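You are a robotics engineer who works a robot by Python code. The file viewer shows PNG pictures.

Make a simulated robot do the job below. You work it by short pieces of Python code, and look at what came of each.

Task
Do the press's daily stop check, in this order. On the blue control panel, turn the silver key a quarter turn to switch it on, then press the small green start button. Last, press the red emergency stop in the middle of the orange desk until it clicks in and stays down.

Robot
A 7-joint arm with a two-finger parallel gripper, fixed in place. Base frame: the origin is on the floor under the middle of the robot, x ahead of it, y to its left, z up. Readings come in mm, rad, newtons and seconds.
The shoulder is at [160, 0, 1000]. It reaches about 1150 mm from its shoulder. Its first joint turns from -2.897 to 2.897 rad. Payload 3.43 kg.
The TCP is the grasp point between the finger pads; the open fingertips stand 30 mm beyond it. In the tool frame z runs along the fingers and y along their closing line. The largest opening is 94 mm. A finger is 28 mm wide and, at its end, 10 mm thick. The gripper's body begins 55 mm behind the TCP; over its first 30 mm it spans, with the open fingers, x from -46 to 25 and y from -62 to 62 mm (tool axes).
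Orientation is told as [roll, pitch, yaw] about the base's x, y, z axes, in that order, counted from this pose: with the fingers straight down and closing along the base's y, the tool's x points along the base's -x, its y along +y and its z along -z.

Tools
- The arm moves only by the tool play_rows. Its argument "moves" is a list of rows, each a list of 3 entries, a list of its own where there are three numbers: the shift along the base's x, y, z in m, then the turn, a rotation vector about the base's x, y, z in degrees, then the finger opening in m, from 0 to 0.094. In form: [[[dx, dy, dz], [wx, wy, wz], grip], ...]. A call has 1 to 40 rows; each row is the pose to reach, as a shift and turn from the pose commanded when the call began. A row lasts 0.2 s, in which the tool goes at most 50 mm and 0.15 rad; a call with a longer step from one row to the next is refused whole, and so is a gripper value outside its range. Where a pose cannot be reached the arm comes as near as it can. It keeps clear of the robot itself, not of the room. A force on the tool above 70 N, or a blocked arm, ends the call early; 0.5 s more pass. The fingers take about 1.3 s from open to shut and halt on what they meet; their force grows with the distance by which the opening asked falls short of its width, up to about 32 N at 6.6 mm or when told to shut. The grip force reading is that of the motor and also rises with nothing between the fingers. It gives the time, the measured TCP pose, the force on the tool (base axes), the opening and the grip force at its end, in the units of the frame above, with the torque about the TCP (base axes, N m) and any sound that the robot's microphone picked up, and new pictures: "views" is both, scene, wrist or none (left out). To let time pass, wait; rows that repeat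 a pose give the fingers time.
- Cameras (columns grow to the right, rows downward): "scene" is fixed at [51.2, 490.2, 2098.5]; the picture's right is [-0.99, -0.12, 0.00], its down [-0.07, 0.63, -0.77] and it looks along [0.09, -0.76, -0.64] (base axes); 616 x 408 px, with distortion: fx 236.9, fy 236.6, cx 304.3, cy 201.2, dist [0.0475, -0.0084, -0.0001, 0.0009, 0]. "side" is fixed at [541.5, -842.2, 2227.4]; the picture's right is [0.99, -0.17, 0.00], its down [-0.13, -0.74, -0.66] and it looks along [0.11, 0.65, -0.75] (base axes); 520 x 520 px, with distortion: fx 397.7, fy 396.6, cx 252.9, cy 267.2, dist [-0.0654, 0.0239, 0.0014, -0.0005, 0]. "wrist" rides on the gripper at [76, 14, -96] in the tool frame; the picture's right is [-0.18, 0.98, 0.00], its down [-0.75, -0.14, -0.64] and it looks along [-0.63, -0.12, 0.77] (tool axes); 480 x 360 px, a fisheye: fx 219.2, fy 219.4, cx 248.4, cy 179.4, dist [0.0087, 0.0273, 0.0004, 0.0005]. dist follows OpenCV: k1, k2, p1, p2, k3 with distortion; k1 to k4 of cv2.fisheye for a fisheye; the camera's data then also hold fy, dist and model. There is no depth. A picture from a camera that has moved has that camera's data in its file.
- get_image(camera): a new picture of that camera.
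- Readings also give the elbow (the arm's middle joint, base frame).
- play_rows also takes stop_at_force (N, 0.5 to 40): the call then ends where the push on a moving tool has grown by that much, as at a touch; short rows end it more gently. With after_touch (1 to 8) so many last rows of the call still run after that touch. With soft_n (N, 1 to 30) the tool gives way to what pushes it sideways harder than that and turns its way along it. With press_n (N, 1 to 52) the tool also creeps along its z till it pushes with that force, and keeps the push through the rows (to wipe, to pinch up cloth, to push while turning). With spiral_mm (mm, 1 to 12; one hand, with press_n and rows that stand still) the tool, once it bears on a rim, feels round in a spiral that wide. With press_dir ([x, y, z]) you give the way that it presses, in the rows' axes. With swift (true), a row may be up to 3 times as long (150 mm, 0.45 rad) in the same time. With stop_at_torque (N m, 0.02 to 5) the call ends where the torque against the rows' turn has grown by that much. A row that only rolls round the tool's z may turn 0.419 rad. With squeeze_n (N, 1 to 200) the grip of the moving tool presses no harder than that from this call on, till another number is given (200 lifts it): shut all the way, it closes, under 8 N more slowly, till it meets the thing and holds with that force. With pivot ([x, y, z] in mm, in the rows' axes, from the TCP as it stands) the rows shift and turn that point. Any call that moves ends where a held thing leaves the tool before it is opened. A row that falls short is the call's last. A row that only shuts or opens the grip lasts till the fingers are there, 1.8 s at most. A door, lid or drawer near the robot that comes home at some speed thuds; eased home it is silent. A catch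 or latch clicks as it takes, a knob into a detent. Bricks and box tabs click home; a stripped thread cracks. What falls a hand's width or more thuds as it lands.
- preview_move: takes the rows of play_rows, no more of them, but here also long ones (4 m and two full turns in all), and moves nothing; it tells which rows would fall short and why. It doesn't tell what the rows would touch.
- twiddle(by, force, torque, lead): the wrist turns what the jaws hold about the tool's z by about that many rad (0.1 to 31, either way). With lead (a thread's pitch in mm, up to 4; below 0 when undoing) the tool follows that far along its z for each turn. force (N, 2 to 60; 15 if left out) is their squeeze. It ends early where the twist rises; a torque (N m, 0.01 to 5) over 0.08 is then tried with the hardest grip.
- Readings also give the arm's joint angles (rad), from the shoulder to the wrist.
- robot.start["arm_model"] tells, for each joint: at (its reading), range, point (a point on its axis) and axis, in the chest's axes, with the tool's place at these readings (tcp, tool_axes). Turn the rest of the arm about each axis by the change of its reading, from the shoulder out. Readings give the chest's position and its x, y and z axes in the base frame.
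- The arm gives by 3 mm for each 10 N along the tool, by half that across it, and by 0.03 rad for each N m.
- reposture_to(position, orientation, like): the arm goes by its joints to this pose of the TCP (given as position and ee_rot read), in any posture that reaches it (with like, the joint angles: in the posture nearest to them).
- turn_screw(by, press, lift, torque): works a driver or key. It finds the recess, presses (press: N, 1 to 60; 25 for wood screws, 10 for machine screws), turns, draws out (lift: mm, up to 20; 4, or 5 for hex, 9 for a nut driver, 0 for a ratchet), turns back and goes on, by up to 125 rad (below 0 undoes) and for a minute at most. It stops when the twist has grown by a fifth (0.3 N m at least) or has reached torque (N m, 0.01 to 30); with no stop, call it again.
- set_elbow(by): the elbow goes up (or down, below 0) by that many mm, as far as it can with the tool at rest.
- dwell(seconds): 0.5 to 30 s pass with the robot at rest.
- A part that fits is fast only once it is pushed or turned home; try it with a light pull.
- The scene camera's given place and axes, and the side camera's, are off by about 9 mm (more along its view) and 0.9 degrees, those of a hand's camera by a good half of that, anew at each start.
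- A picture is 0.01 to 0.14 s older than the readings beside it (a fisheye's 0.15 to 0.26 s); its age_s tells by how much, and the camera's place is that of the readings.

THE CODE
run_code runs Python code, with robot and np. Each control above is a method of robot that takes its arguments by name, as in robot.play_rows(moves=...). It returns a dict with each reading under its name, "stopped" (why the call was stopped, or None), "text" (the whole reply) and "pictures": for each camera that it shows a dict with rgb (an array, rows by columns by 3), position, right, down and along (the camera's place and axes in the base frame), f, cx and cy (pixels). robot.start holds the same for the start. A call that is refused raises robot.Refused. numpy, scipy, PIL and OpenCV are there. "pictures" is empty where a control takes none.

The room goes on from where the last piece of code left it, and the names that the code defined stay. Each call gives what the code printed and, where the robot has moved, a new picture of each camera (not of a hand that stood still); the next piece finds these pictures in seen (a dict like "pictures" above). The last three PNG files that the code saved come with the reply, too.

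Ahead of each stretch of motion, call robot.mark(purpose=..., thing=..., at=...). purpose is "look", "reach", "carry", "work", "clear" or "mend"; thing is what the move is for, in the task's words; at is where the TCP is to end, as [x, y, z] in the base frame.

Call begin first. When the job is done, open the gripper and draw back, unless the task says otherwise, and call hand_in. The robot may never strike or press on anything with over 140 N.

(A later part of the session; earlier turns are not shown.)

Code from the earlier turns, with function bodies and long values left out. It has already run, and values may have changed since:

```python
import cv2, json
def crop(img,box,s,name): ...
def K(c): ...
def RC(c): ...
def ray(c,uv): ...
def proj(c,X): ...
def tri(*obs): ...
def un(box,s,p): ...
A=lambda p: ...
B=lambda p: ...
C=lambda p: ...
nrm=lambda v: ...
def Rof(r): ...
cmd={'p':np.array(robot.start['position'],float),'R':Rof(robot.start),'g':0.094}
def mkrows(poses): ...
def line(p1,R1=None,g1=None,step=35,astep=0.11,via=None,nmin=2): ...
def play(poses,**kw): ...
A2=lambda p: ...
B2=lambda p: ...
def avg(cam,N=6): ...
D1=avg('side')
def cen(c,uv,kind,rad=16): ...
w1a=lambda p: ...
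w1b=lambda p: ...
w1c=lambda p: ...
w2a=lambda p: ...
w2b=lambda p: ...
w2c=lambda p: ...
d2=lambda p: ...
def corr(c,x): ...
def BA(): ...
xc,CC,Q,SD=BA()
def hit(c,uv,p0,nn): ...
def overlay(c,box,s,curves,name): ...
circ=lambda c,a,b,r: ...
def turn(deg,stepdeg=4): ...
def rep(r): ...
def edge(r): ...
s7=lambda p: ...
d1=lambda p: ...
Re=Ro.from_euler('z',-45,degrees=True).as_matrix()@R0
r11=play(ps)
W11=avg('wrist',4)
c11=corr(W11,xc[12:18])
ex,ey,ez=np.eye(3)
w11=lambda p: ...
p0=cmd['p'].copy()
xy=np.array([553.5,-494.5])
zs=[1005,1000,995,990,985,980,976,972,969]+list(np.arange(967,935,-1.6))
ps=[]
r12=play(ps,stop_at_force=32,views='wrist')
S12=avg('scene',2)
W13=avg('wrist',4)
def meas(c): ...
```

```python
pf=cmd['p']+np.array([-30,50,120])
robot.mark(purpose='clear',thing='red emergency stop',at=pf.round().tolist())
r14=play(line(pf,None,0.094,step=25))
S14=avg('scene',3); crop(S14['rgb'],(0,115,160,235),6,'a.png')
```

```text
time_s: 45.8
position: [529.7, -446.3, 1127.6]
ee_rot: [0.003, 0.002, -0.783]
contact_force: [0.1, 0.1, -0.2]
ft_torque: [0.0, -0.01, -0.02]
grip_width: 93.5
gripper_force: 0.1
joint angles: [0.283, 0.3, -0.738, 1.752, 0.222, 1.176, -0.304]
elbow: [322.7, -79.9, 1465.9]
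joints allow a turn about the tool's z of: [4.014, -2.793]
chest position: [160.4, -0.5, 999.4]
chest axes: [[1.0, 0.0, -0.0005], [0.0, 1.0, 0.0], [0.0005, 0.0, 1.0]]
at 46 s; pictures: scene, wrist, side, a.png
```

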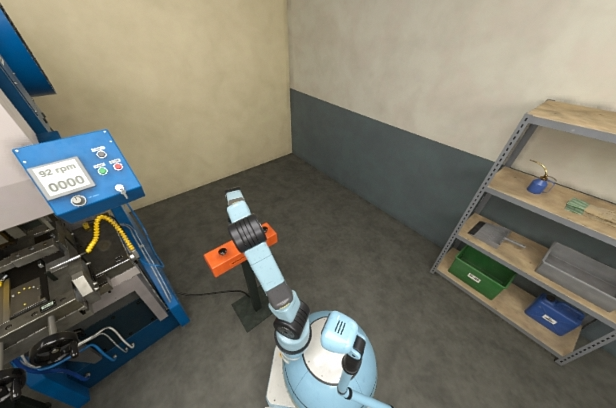

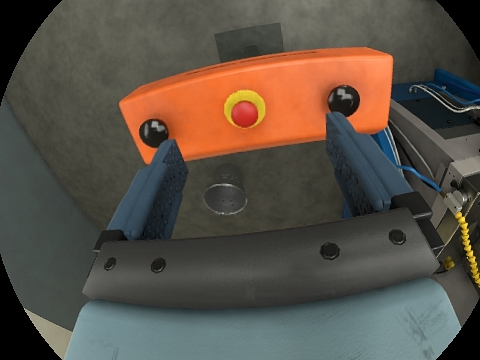

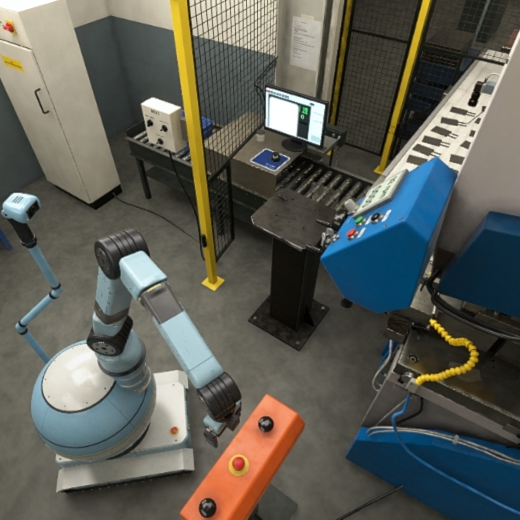

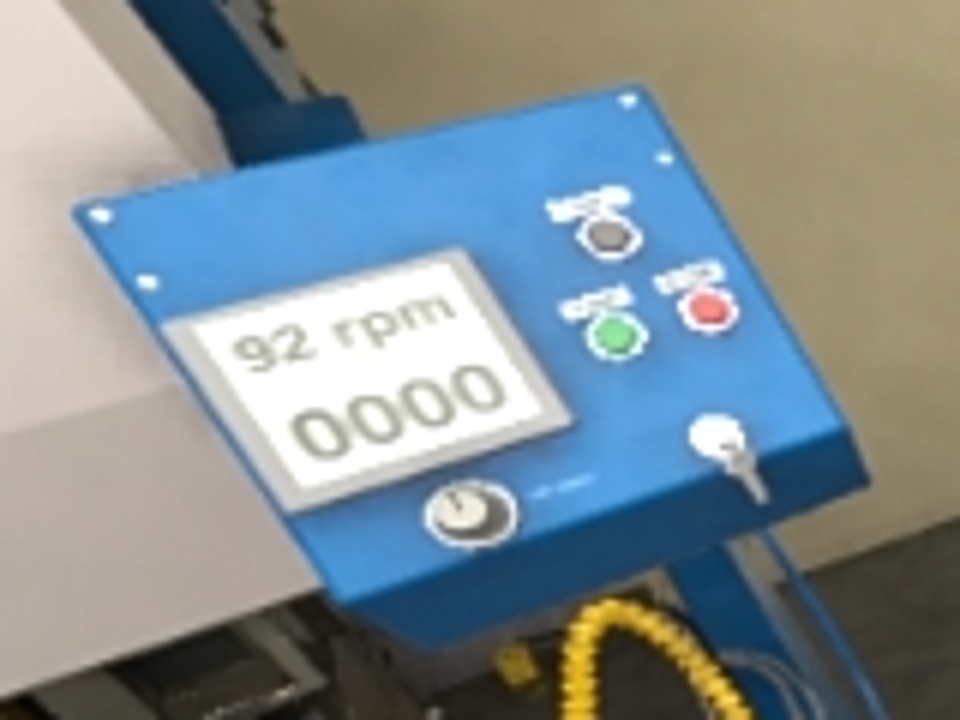

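```python
r15=robot.dwell(seconds=25); print(r15['text'])
S15=avg('scene',3); crop(S15['rgb'],(0,115,160,235),6,'a.png')
D15=avg('side',4); crop(np.hstack([D1['rgb'][445:485,220:260],D15['rgb'][445:485,220:260]]),(0,0,80,40),14,'b.png')
```

```text
time_s: 73.0
position: [530.7, -446.2, 1126.5]
ee_rot: [0.003, 0.002, -0.783]
contact_force: [-0.1, 0.5, 0.1]
mean force: [0.01, 0.03, -0.08]
ft_torque: [0.01, -0.01, 0.0]
grip_width: 93.5
gripper_force: 0.2
joint angles: [0.283, 0.302, -0.737, 1.752, 0.222, 1.175, -0.304]
elbow: [324.6, -76.3, 1468.5]
chest position: [160.4, -0.5, 999.3]
chest axes: [[1.0, 0.0, -0.0005], [0.0, 1.0, 0.0], [0.0005, 0.0, 1.0]]
at 74 s; pictures: scene, wrist, side, a.png, b.png
```

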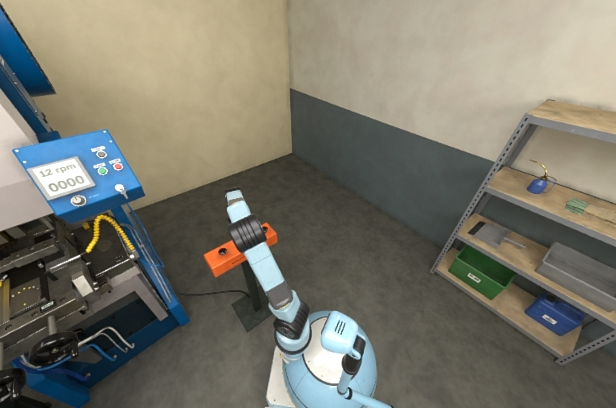

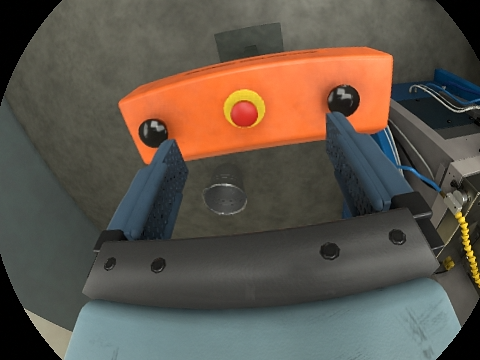

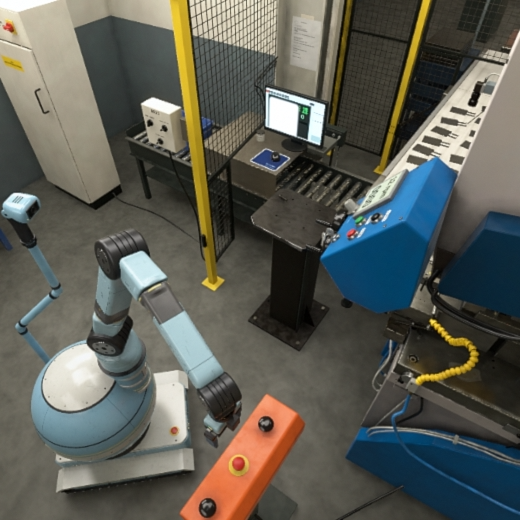

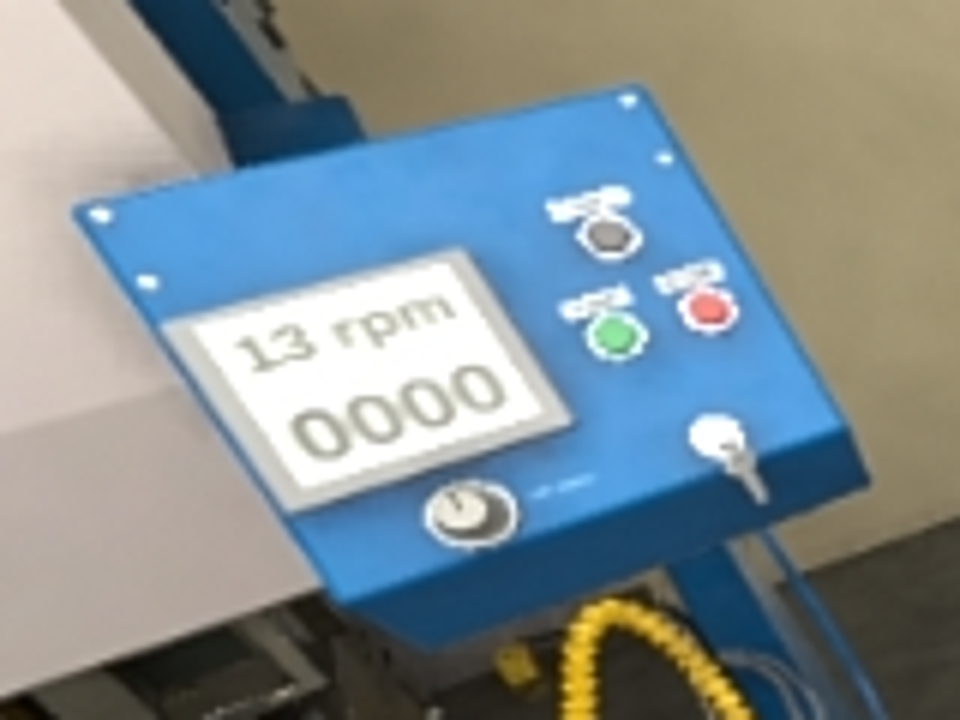

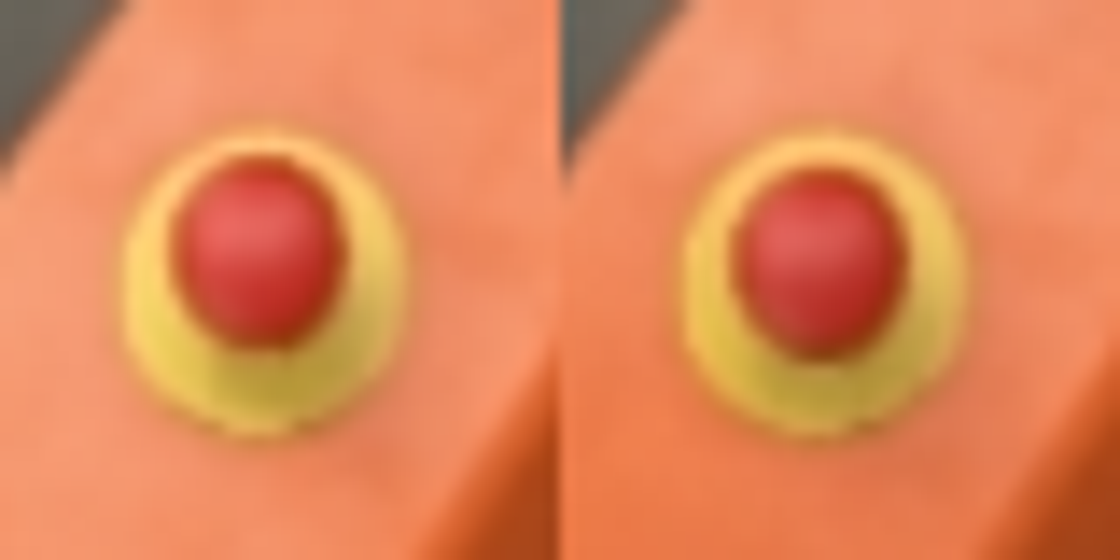

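```python
robot.dwell(seconds=8)
S16=avg('scene',2); crop(S16['rgb'],(0,115,160,235),6,'a.png')
```

```text
at 84 s; pictures: scene, wrist, side, a.png
```

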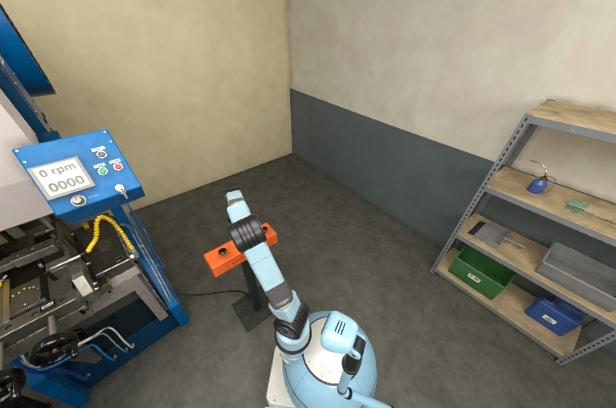

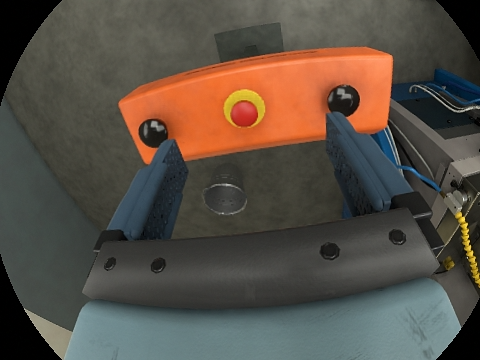

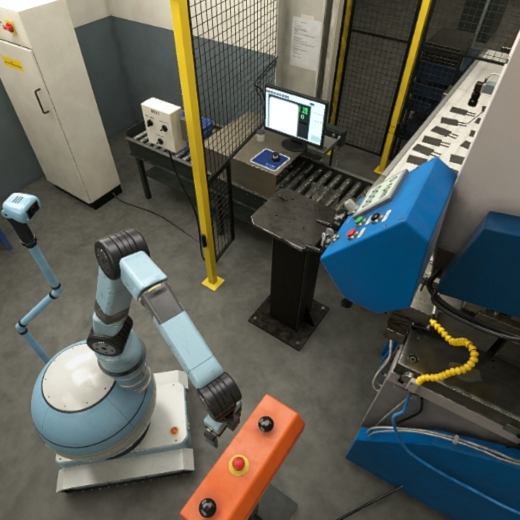

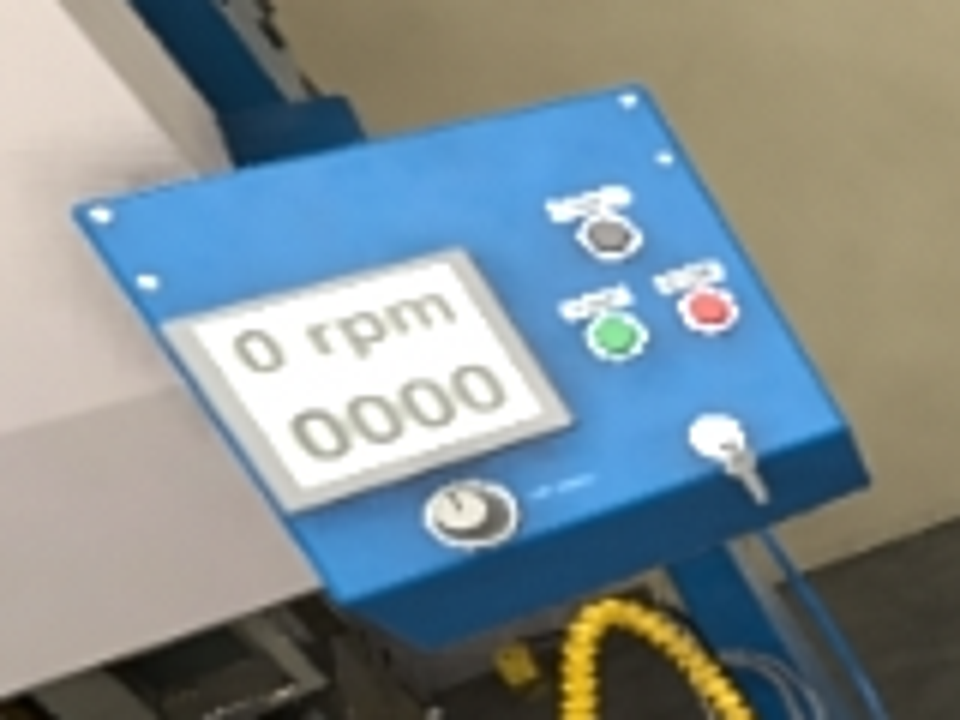

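Request:
hand_in()

```text
Handed in.
```

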